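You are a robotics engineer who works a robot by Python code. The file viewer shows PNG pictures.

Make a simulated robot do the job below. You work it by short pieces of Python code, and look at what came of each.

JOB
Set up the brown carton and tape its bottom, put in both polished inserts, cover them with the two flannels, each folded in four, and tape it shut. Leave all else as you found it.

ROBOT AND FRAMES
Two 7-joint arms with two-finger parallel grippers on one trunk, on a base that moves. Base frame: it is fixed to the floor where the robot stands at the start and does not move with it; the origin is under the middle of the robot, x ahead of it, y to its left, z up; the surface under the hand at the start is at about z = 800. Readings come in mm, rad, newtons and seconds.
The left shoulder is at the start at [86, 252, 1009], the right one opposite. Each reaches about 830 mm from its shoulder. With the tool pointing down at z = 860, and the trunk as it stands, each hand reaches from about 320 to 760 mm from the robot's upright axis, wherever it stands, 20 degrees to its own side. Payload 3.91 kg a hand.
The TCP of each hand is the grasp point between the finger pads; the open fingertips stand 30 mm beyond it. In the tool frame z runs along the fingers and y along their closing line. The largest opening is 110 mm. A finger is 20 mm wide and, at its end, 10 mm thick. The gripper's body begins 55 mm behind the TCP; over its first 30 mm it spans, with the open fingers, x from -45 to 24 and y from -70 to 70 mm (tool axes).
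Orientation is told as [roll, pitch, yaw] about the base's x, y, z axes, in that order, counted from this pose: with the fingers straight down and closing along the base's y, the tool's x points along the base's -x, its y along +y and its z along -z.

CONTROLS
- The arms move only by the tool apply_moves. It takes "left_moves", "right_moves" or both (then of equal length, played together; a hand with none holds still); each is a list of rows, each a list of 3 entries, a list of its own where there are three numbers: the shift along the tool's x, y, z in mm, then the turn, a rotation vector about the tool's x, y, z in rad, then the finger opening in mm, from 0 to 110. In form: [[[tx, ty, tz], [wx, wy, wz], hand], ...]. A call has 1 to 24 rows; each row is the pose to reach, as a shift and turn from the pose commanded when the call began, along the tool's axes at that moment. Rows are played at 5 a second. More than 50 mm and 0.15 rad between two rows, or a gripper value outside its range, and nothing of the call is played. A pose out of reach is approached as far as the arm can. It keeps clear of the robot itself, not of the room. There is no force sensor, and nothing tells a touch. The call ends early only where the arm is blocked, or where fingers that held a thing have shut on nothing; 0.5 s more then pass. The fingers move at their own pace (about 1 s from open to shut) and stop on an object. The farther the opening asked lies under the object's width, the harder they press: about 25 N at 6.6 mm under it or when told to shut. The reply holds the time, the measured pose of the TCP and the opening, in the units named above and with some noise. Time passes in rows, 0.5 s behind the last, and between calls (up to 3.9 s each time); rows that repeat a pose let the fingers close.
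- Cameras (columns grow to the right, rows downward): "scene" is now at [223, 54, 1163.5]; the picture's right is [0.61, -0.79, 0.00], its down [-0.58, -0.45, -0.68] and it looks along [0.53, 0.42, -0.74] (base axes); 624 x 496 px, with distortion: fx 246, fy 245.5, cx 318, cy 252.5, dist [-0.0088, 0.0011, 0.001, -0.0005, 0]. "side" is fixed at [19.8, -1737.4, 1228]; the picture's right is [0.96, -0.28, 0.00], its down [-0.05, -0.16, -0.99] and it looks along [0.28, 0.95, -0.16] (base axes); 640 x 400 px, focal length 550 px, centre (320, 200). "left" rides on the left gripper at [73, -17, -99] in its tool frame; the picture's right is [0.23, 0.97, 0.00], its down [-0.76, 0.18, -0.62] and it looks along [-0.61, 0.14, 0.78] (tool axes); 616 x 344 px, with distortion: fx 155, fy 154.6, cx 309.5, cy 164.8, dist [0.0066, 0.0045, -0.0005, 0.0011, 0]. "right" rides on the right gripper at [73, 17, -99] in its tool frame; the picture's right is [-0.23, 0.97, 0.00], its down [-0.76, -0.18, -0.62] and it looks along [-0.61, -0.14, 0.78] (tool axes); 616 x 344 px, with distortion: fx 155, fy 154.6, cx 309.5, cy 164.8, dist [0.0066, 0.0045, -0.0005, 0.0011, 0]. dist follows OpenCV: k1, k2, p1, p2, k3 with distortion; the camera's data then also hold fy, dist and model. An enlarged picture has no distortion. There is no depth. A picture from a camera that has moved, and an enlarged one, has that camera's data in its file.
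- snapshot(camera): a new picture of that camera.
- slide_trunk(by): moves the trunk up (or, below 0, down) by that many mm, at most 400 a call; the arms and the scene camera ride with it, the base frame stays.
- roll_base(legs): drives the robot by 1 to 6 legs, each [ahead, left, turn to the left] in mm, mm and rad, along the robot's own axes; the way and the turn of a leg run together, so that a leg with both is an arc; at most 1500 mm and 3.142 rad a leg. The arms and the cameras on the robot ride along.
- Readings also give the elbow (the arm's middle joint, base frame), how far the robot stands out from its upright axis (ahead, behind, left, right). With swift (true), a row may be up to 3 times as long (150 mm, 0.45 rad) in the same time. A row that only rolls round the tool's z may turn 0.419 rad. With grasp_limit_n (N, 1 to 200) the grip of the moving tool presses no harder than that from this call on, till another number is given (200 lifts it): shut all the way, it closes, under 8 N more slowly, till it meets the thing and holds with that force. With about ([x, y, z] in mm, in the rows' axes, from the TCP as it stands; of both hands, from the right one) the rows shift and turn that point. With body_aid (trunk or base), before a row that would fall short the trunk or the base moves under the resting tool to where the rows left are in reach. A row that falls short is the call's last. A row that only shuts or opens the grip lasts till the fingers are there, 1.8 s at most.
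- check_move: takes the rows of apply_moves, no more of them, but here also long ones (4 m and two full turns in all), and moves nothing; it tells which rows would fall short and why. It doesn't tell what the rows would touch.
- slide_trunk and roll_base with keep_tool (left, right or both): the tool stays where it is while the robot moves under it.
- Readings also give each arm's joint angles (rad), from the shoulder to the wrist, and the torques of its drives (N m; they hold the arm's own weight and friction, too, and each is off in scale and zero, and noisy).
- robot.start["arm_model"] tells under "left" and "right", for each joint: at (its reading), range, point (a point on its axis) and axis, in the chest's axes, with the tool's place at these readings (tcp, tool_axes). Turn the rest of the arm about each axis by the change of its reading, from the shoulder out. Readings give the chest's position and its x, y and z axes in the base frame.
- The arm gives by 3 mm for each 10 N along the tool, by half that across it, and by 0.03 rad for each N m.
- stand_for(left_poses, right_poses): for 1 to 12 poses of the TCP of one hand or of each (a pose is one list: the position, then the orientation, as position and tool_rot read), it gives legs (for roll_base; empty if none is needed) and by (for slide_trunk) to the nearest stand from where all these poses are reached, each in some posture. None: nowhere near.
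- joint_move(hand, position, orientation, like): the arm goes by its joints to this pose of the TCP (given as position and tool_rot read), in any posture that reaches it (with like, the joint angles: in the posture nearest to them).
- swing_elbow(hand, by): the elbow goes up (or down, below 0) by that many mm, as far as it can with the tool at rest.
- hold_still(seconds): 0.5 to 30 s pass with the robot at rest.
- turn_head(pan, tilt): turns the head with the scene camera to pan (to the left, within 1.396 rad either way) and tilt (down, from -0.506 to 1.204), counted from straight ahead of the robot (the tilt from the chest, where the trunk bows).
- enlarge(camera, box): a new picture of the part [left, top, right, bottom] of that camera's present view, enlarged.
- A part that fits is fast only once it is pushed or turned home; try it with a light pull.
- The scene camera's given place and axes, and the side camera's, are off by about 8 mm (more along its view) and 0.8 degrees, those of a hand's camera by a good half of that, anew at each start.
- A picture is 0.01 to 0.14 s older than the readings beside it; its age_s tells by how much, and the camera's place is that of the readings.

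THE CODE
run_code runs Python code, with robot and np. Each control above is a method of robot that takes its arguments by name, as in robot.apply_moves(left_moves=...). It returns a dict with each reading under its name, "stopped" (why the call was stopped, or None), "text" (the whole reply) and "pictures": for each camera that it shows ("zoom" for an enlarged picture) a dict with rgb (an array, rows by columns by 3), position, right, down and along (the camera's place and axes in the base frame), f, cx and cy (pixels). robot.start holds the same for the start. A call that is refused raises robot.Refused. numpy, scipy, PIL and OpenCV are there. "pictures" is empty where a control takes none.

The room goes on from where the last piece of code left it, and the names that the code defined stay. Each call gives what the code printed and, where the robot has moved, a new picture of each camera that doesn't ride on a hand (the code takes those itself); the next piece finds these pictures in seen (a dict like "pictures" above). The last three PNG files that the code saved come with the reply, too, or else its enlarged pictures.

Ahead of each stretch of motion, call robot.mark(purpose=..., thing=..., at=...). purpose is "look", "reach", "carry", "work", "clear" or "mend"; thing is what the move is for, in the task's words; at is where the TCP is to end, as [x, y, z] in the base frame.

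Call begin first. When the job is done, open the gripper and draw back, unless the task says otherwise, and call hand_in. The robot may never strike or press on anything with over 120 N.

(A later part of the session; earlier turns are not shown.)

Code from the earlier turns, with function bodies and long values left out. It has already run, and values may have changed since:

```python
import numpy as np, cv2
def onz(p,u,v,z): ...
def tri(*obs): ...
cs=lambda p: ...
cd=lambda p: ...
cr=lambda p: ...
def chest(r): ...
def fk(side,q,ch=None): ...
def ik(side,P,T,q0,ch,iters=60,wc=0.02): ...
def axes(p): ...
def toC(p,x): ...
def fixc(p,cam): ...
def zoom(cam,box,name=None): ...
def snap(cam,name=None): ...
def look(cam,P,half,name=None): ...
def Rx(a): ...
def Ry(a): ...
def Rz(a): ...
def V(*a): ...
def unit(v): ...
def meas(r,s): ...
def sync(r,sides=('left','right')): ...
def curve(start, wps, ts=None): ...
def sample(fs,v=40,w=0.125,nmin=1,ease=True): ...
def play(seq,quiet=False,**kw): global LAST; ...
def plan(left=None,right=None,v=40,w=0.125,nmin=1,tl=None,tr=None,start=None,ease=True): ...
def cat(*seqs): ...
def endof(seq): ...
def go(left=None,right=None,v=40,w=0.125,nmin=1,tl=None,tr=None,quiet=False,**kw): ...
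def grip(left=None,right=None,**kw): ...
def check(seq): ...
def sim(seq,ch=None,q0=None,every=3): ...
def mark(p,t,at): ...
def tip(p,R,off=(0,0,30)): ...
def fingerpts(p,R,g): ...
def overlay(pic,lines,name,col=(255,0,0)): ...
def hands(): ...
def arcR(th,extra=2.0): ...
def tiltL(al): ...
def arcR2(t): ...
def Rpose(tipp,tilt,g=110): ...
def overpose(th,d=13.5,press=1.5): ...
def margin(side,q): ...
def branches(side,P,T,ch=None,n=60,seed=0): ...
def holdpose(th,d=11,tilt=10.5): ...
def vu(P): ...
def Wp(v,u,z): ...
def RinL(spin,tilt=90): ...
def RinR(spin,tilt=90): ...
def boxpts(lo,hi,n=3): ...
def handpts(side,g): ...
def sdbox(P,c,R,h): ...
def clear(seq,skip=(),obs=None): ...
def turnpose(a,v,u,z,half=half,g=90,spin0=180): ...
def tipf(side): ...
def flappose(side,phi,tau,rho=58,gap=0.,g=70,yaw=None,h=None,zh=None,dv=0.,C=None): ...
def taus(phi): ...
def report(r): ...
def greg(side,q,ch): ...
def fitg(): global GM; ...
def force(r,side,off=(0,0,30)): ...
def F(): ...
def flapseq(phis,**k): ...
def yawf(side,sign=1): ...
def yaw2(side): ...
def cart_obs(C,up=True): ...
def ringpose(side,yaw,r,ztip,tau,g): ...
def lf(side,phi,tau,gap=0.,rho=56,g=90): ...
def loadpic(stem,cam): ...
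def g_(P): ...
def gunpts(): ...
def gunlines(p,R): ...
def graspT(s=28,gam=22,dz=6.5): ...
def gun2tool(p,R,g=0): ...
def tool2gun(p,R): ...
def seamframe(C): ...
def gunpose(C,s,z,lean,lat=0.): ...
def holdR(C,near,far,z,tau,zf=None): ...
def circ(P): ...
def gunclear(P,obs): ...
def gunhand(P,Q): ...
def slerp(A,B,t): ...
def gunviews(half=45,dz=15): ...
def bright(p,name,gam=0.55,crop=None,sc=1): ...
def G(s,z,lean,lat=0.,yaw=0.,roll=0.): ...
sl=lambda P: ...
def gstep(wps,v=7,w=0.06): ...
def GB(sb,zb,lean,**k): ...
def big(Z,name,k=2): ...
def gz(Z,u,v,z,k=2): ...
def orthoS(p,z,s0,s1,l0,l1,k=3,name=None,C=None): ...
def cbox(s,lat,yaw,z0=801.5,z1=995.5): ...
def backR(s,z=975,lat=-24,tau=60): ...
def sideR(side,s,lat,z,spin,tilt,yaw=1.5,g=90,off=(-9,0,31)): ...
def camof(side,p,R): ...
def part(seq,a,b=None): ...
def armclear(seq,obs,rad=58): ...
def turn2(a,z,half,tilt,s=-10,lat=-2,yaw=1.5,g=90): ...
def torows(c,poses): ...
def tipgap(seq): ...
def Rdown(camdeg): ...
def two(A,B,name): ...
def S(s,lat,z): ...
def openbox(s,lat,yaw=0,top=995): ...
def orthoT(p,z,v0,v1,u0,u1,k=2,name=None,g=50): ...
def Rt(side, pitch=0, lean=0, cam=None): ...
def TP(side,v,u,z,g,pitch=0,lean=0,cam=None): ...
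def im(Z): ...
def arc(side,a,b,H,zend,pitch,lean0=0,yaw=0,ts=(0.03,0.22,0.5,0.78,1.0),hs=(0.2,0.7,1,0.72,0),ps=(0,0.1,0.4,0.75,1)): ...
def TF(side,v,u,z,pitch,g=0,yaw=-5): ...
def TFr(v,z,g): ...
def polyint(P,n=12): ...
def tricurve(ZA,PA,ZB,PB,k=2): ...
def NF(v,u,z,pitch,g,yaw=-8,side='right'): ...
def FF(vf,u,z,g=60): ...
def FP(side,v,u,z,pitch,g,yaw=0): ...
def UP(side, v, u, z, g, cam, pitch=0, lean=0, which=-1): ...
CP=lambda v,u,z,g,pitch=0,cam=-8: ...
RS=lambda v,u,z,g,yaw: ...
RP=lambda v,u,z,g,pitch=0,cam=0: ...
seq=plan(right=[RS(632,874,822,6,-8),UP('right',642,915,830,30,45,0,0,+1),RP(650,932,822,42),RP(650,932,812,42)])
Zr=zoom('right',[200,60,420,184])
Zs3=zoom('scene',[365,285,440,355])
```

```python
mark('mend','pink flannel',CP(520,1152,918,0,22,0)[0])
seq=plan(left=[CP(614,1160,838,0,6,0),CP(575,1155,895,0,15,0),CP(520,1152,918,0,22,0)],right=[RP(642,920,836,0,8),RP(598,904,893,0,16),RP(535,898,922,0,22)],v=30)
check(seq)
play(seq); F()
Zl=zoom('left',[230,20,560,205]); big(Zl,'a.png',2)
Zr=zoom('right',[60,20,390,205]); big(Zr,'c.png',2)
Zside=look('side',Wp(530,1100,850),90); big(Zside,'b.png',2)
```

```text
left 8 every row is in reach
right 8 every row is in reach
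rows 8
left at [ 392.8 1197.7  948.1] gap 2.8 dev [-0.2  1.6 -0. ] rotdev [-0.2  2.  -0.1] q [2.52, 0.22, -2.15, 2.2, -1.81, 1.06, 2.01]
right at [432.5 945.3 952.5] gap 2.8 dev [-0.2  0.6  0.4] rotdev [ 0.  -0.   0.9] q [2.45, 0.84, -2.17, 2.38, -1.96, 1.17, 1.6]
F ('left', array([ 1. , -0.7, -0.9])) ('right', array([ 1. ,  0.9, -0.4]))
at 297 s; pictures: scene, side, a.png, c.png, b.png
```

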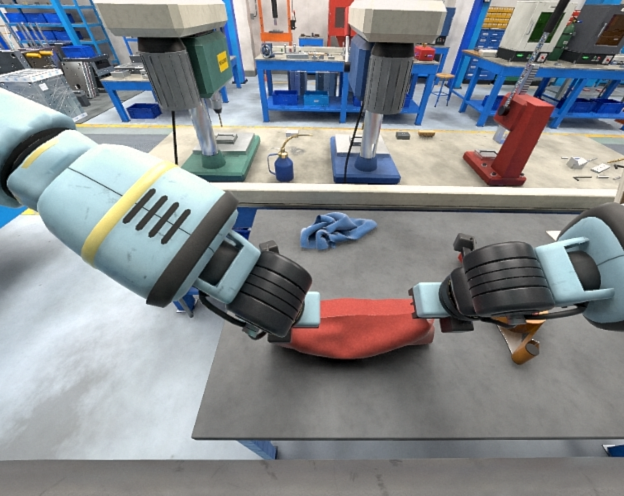

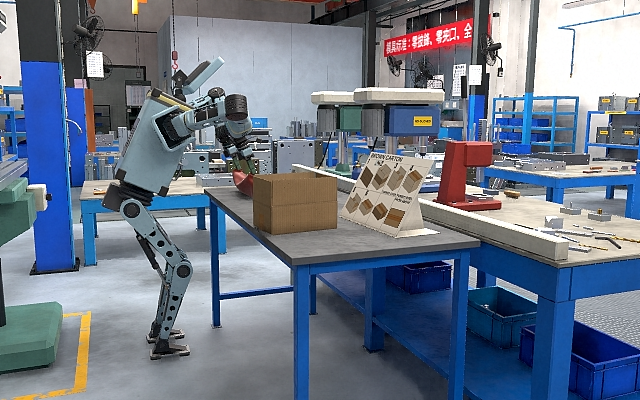

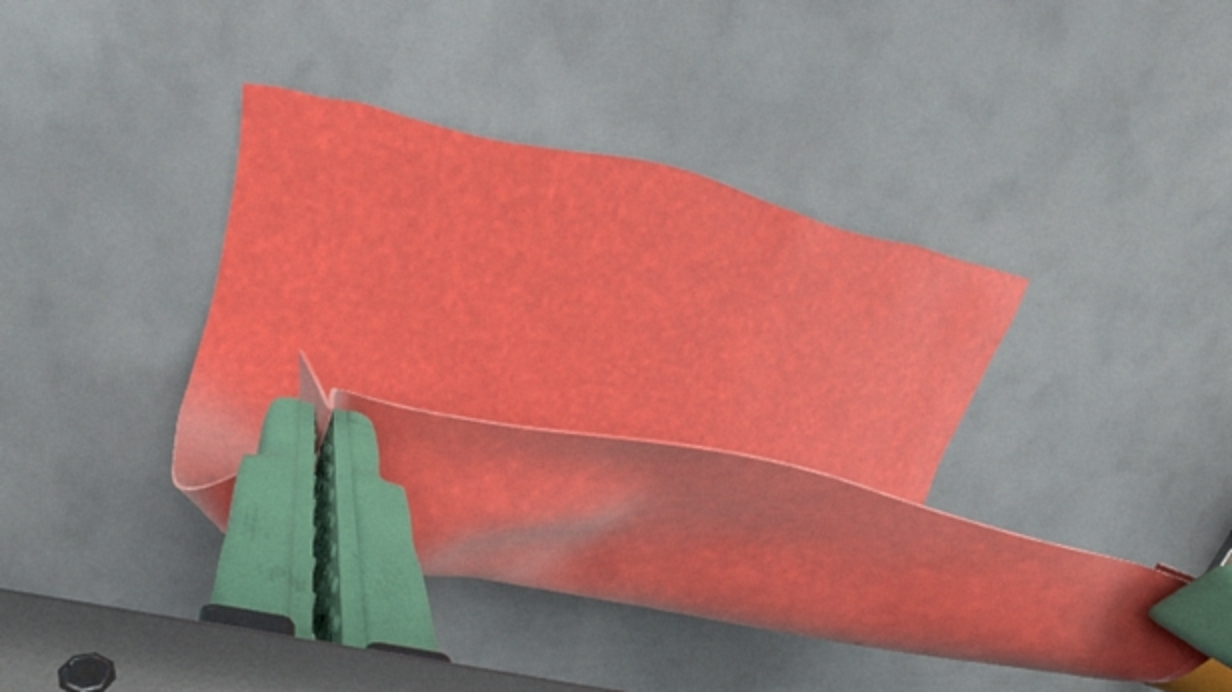

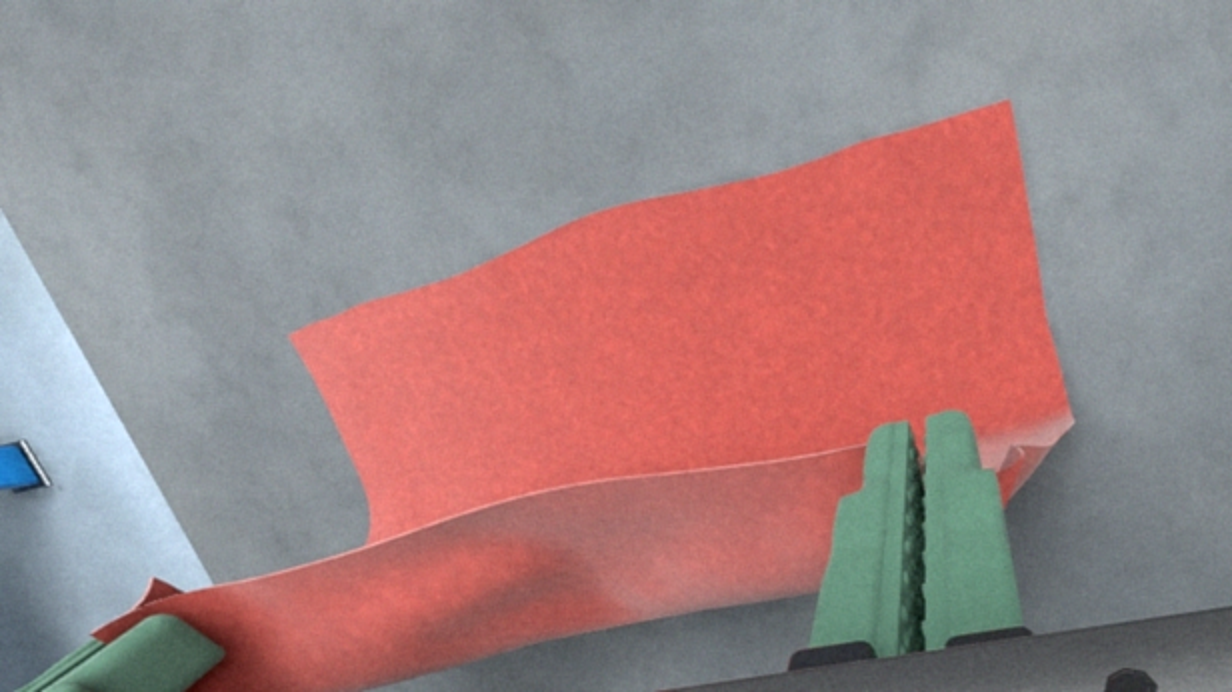

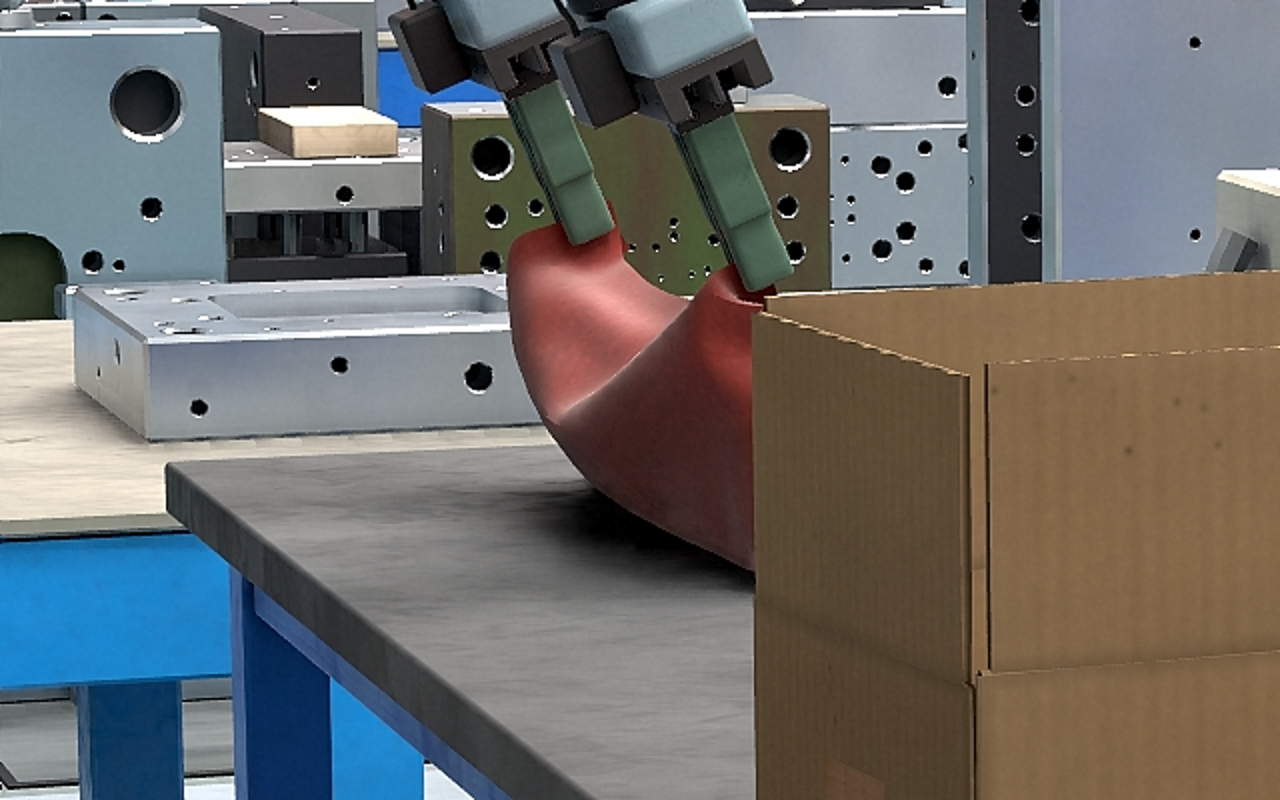

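```python
print('L cam: bl',vu(onz(Zl,244/2,84/2,802)),'br',vu(onz(Zl,1028/2,280/2,802)),'mid',vu(onz(Zl,660/2,163/2,802)))
print('R cam: bl',vu(onz(Zr,291/2,335/2,802)),'br',vu(onz(Zr,1010/2,101/2,802)),'mid',vu(onz(Zr,600/2,212/2,802)))
PA=np.array([(333,390),(400,407),(480,421),(560,431),(640,439),(720,451),(800,467),(860,486),(925,507),(1000,532),(1080,552),(1155,570)])
PB=np.array([(185,592),(240,580),(300,565),(370,545),(440,520),(500,500),(560,487),(640,476),(720,467),(800,457),(866,446)])
try:
    C=tricurve(Zl,PA,Zr,PB); print(C)
except Exception as e: print(e)
for px,py in [(((300,351)),((153,578))),((333,390),(182,593))]:
    X,res=tri((Zl,px[0]/2,px[1]/2),(Zr,py[0]/2,py[1]/2)); print(vu(X),res)
Zs=zoom('scene',[255,270,440,370]); big(Zs,'a.png',2)
```

```text
L cam: bl [ 630.9 1194.2  802. ] br [648.7 831.  802. ] mid [ 647.9 1024.   802. ]
R cam: bl [ 630.7 1196.2  802. ] br [644.4 849.4 802. ] mid [ 645.5 1025.8  802. ]
[ 528. 1124.  719.] 0.1
[ 528. 1088.  738.] 0.1
[ 531. 1058.  780.] 0.1
[ 535. 1041.  826.] 0.0
[ 537. 1083.  938.] 0.0
[ 539. 1073.  950.] 0.0
[ 540. 1042.  939.] 0.0
[540. 980. 901.] 0.1
[538. 957. 903.] 0.0
[536. 925. 902.] 0.0
[536. 912. 915.] 1.3
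[537. 909. 929.] 2.9
[array([ 416.1, 1170.6,  718.8]), array([ 419.4, 1134.6,  737.6]), array([ 425.3, 1104.8,  780.3]), array([ 431. , 1088.2,  825.9]), array([ 429.1, 1130. ,  938. ]), array([ 431.3, 1120. ,  949.8]), array([ 435.3, 1089.8,  939.1]), array([ 441.5, 1028.2,  901. ]), array([ 442.2, 1005.4,  903.5]), array([443.3, 972.5, 902.5]), array([444.8, 960.4, 915. ]), array([445.7, 957.6, 929.4])]
[ 539.8 1160.2  910.6] [0.5, 0.5]
[ 532.8 1150.1  912.1] [0.8, 0.8]
at 297 s; pictures: a.png
```

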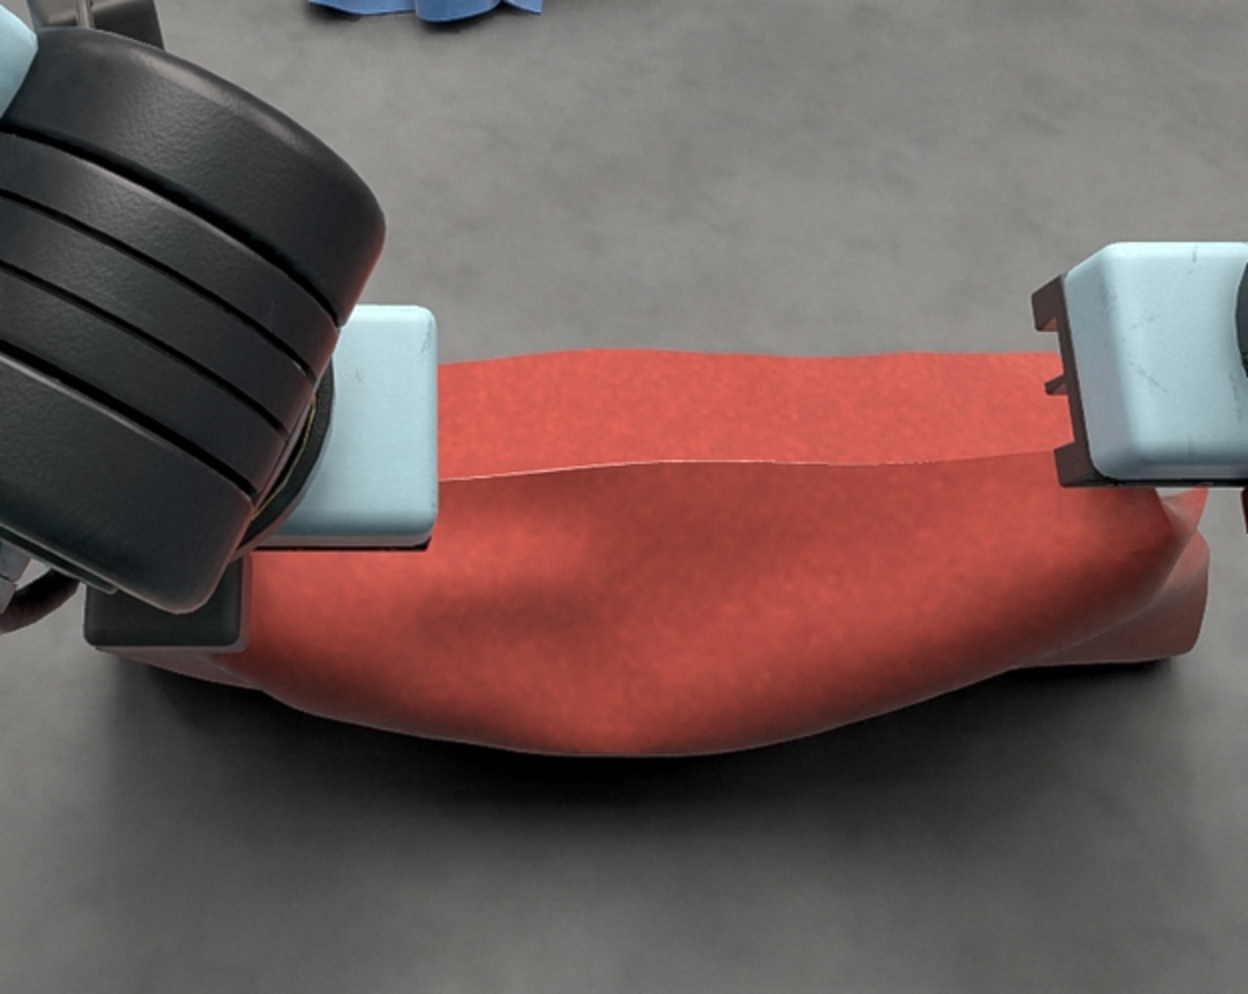

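```python
mark('mend','pink flannel',CP(624,1150,812,0,0,2)[0])
seq=plan(left=[CP(528,1151,888,0,18,1),CP(572,1150,848,0,10,2),CP(623,1150,813,0,0,2)],right=[RP(546,894,890,0,18,2),RP(594,892,848,0,11,2),RP(647,891,811,0,4,2)],v=25)
play(seq); F()
Zs=zoom('scene',[255,270,440,370]); big(Zs,'a.png',2)
orthoT(Zs,803,460,700,820,1260,k=2.8,name='b.png',g=20)
Zl=zoom('left',[200,50,480,206]); Zr=zoom('right',[140,50,420,206]); two(im(Zl),im(Zr),'c.png')
```

```text
rows 8
left at [ 507.2 1206.2  845.3] gap 2.8 dev [-0.6  0.9 -0.2] rotdev [ 2.   0.3 -0.1] q [2.13, 0.18, -2.14, 1.45, -1.36, 1.05, 1.22]
right at [554.2 950.  843.6] gap 2.8 dev [-0.5  0.3  0.2] rotdev [-1.   3.7 -3.2] q [2.1, 0.61, -2.08, 1.61, -1.57, 1.07, 0.96]
F ('left', array([ 0.7, -0.1, -1.1])) ('right', array([ 0.8, -0.5, -0.8]))
at 299 s; pictures: scene, side, a.png, b.png, c.png
```

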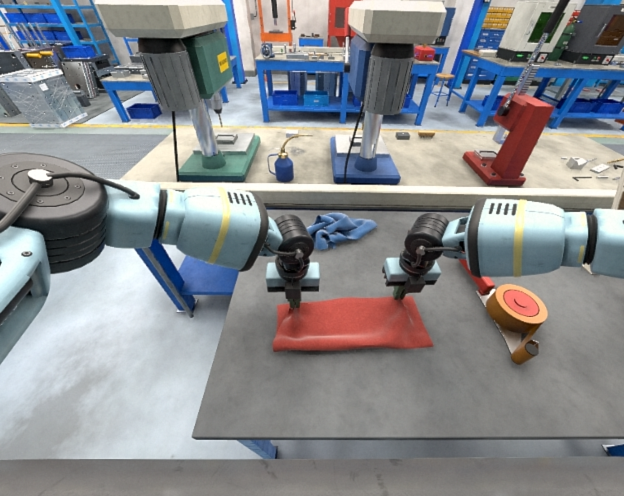

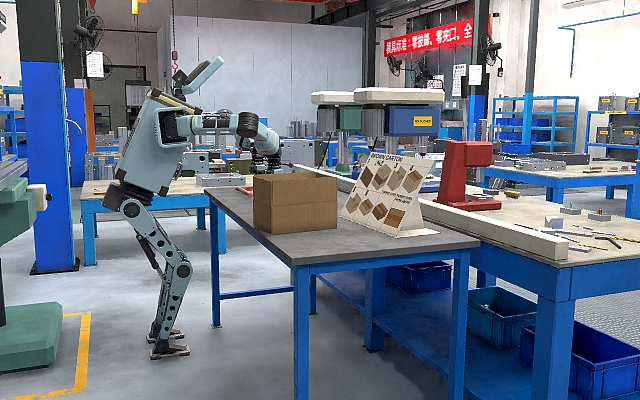

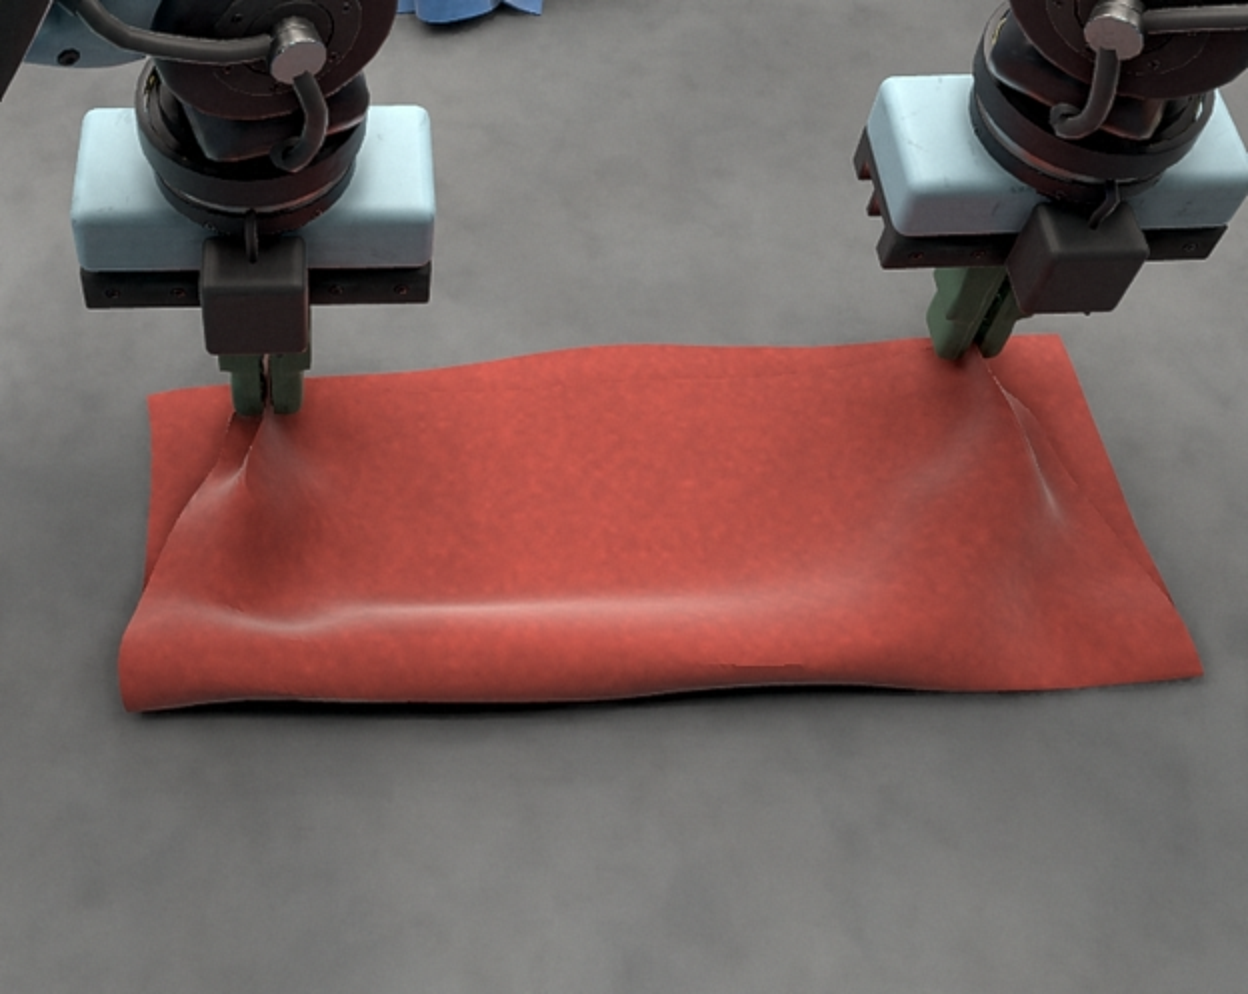

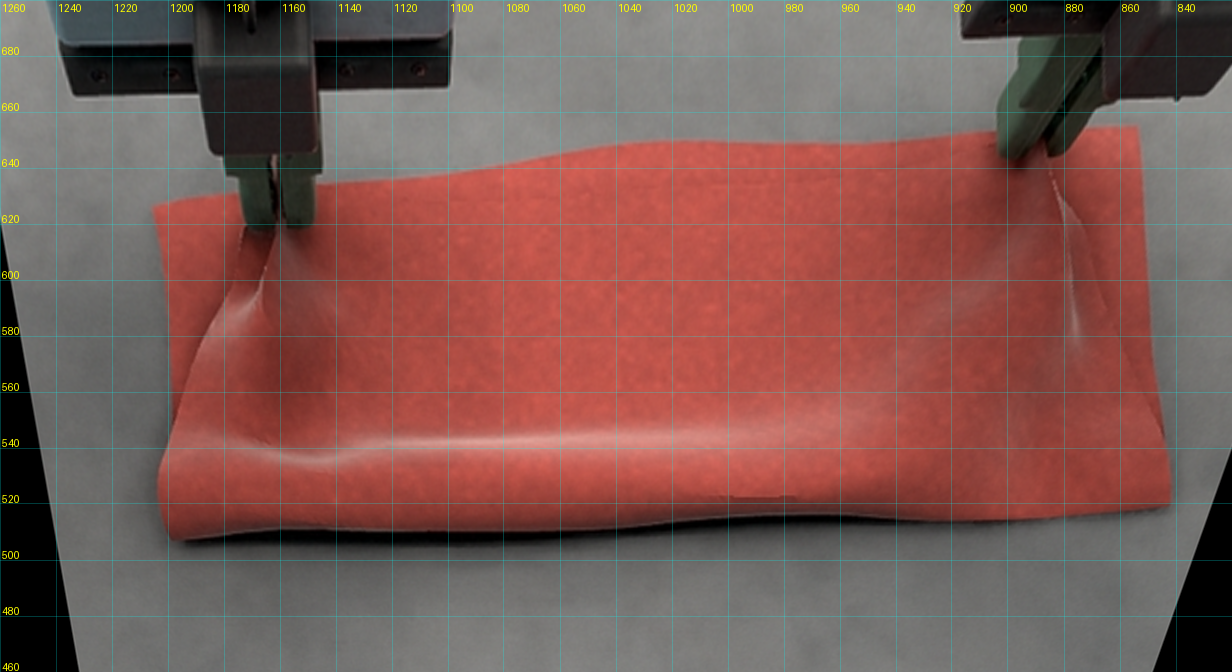

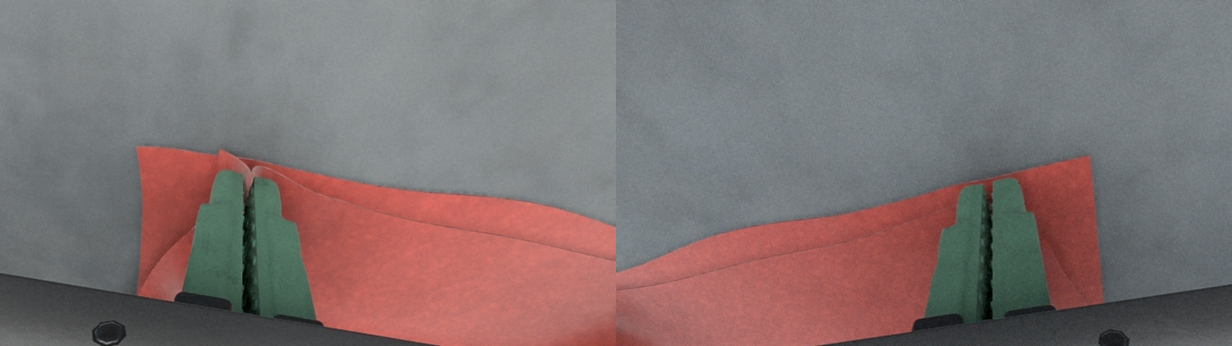

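```python
mark('clear','pink flannel',CP(600,1230,900,40,0,0)[0])
MP=lambda v,u,z,g,pitch=0,lean=0,cam=3: TP('right',v,u,z,g,pitch,lean,cam)
seq=plan(left=[CP(623,1148,813,22,0,2),CP(623,1148,835,30,0,2),CP(610,1200,885,40,0,0),CP(600,1240,905,40,0,0)],tl=[2,4,7,9],
         right=[RP(647,893,811,22,4,2),RP(647,893,835,30,4,2),MP(615,950,865,44),MP(582,1022,860,46)],tr=[2,4,7,9],nmin=11)
play(seq); F()
Zs=zoom('scene',[255,270,440,370]); big(Zs,'a.png',2)
orthoT(Zs,803,460,700,820,1260,k=2.8,name='b.png',g=20)
r_=snap('right'); orthoT(r_,803,460,700,820,1260,k=2.8,name='c.png',g=20)
```

```text
rows 11
left at [ 473.1 1313.6  937.4] gap 40.5 dev [-1.1  1.1 -0.1] rotdev [ 0.2 -2.   4.9] q [2.38, 0.53, -2.15, 1.79, -1.32, 1.14, 1.12]
right at [ 478.9 1074.1  892.2] gap 45.5 dev [-0.6  0.2 -0.3] rotdev [ 2.3 -1.7  0.5] q [2.19, 0.37, -2.02, 1.74, -1.46, 1.17, 1.25]
F ('left', array([ 1. , -0.1, -0.1])) ('right', array([ 1.6,  0.9, -0.9]))
at 302 s; pictures: scene, side, a.png, b.png, c.png
```

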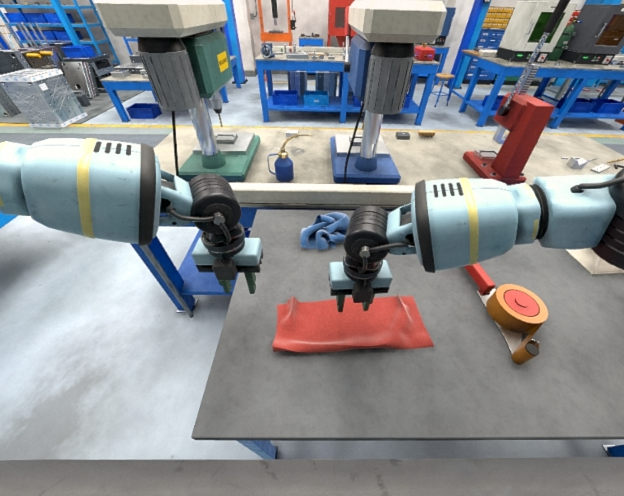

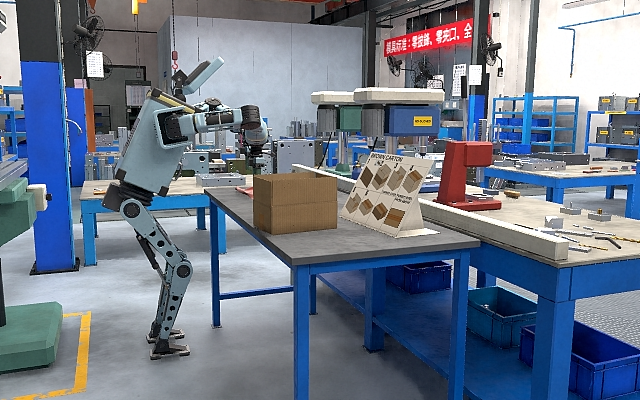

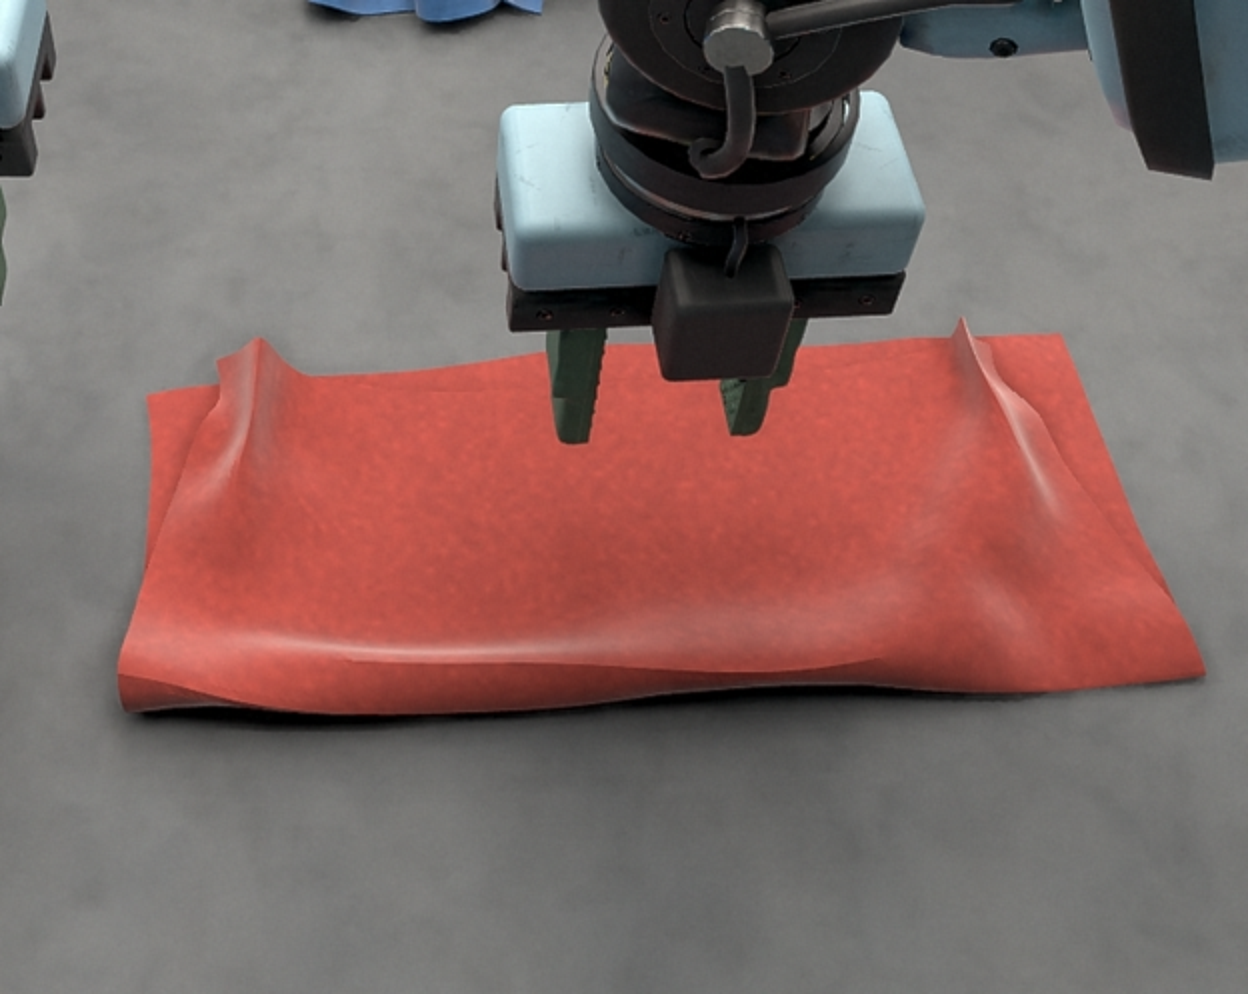

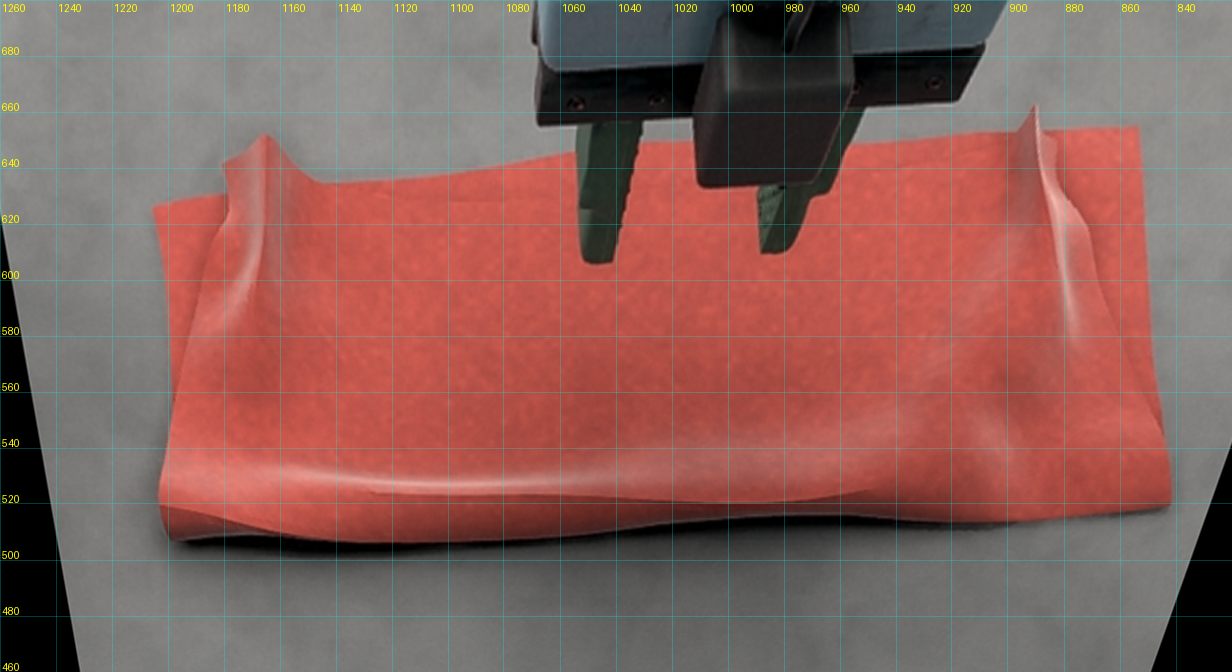

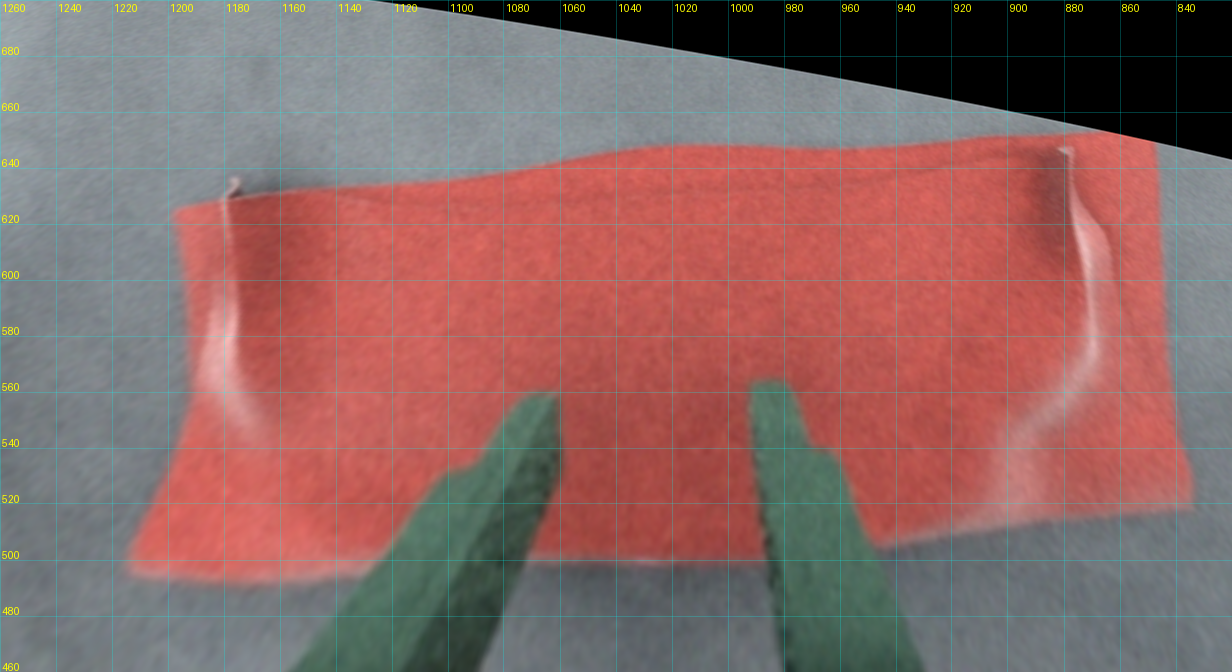

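```python
Z1=look('scene',Wp(620,1175,810),30); Z2=look('scene',Wp(630,885,810),30)
Z3=look('left',Wp(620,1170,810),35); Z4=look('right',Wp(630,885,810),35); Z5=look('right',Wp(620,1170,810),35)
two(im(Z1),im(Z2),'a.png'); two(im(Z3),im(Z4),'b.png'); big(Z5,'c.png',2)
```

```text
at 302 s; pictures: a.png, b.png, c.png
```

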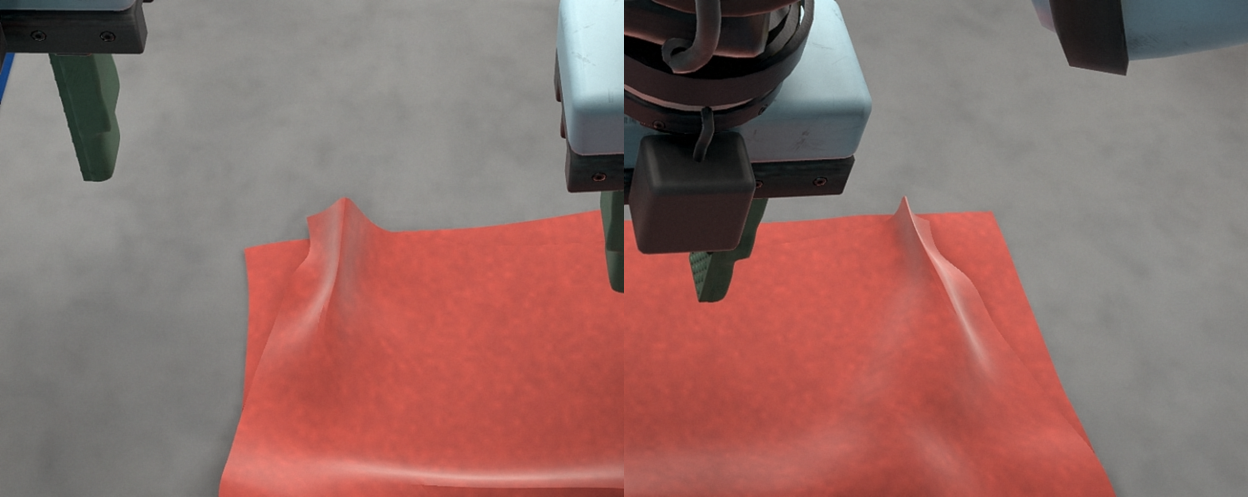

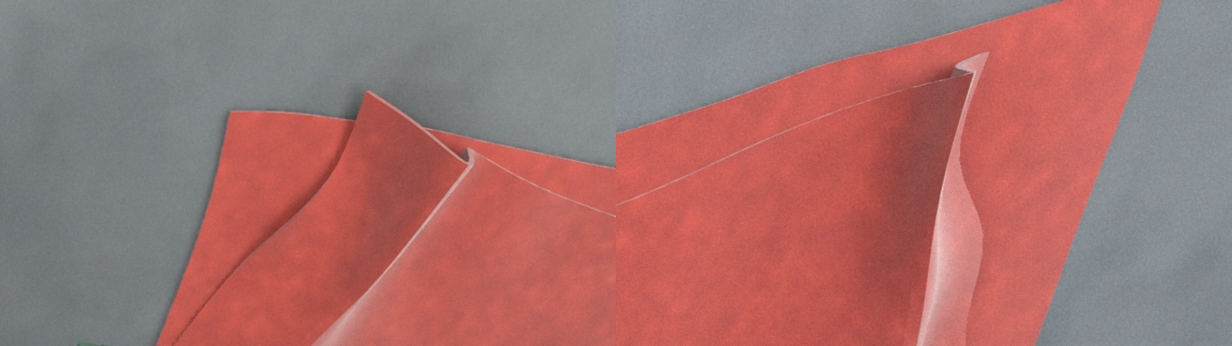

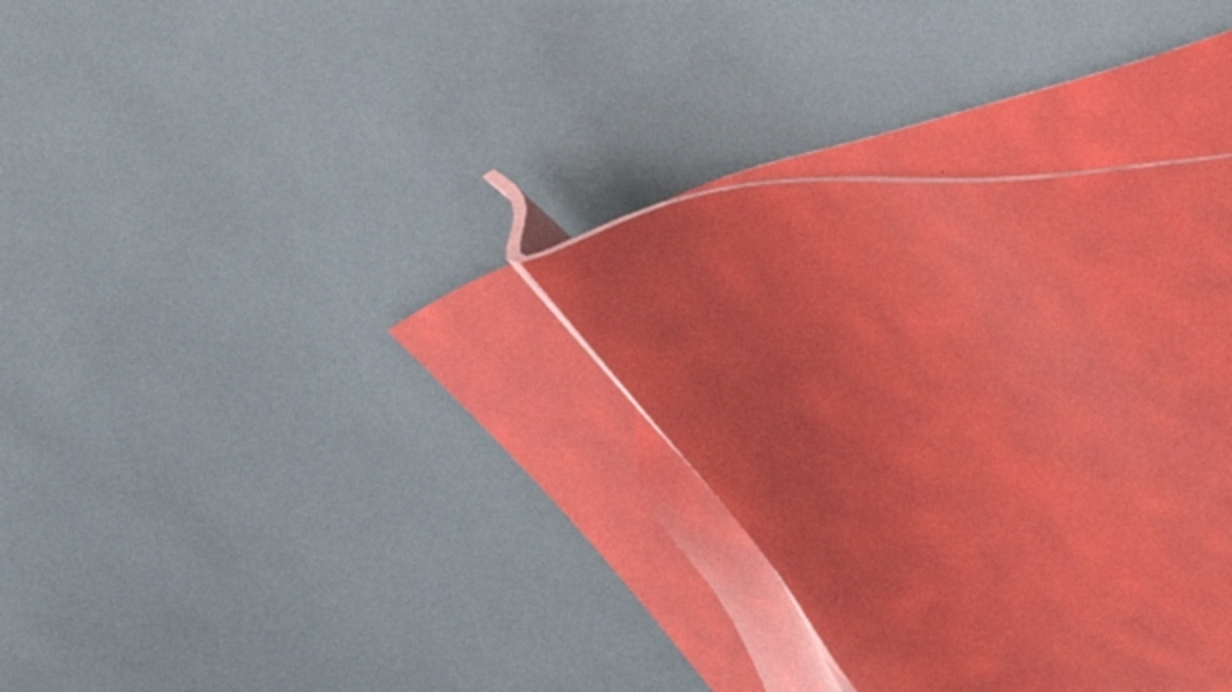

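```python
mark('reach','pink flannel',MP(577,1021,801.6,46)[0])
go(right=[MP(578,1021,815,46),MP(577,1021,801.6,46)],v=20); F()
Zr=zoom('right',[170,40,450,196]); big(Zr,'a.png',2)
```

```text
rows 4
left at [ 473.2 1313.2  937.4] gap 40.5 dev [-1.   0.7 -0.1] rotdev [ 0.2 -2.   4.9] q [2.37, 0.52, -2.15, 1.78, -1.32, 1.14, 1.12]
right at [ 474.2 1072.7  834.1] gap 45.5 dev [-0.4  0.3  0. ] rotdev [ 2.6 -3.7  0.5] q [2.08, 0.35, -2.07, 1.7, -1.56, 1.09, 1.28]
F ('left', array([ 0.7, -0.3,  0. ])) ('right', array([ 0.6, -0.4,  1.2]))
at 303 s; pictures: scene, side, a.png
```

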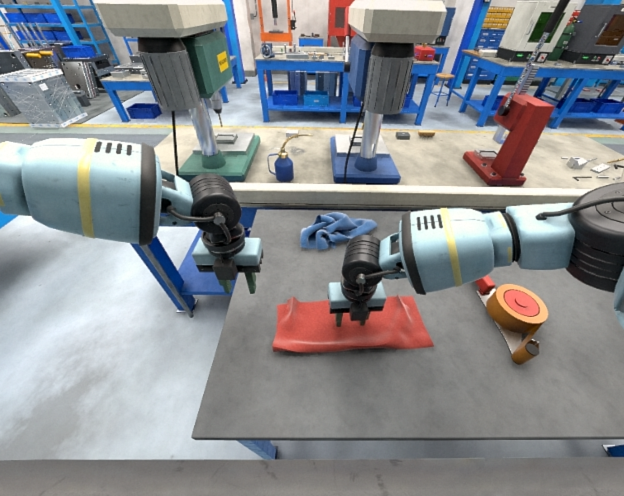

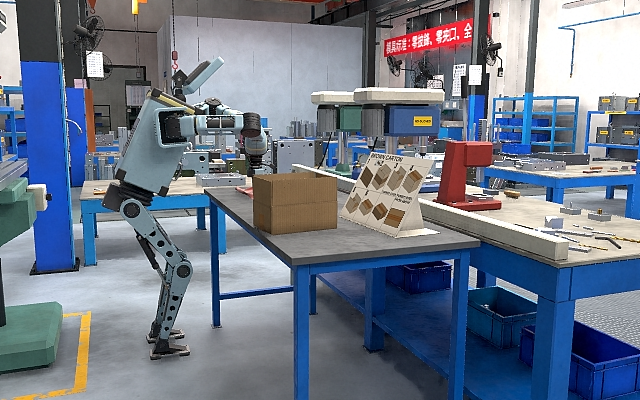

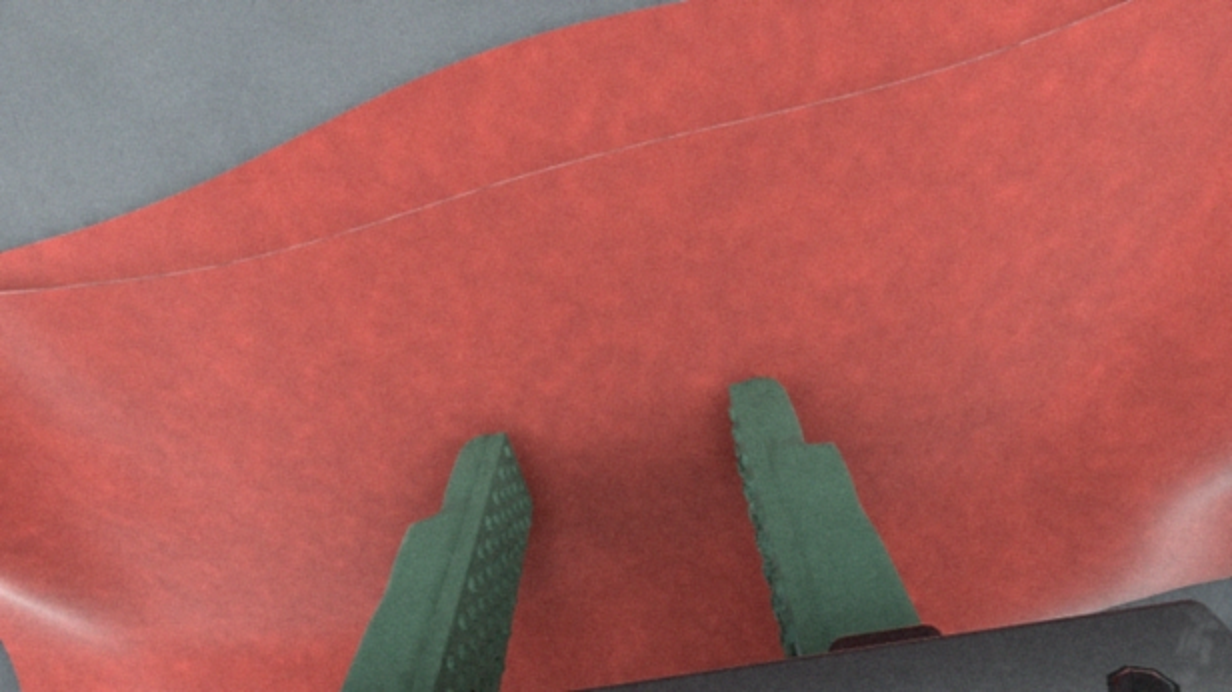

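```python
mark('work','pink flannel',MP(577,1021,799.7,0)[0])
play({'right':[MP(577,1021,799.7,46)]*2+[MP(577,1021,799.7,g) for g in list(range(42,-1,-4))+[0,0,0]]}); F()
Zr=zoom('right',[170,40,450,196]); big(Zr,'a.png',2)
Zs=zoom('scene',[255,270,440,370]); big(Zs,'b.png',2)
Z3=look('left',Wp(600,1021,810),70); big(Z3,'c.png',2)
```

```text
rows 16
left at [ 473.1 1313.2  937.4] gap 40.5 dev [-1.1  0.7 -0.1] rotdev [ 0.2 -2.   4.9] q [2.37, 0.52, -2.15, 1.78, -1.32, 1.14, 1.12]
right at [ 474.7 1072.4  833.7] gap 2.5 dev [ 0.1 -0.   1.5] rotdev [2.  0.3 0.5] q [2.08, 0.35, -2.07, 1.7, -1.56, 1.09, 1.28]
F ('left', array([ 0.4, -0.4, -0.8])) ('right', array([1.2, 0.1, 2.1]))
at 309 s; pictures: scene, side, a.png, b.png, c.png
```

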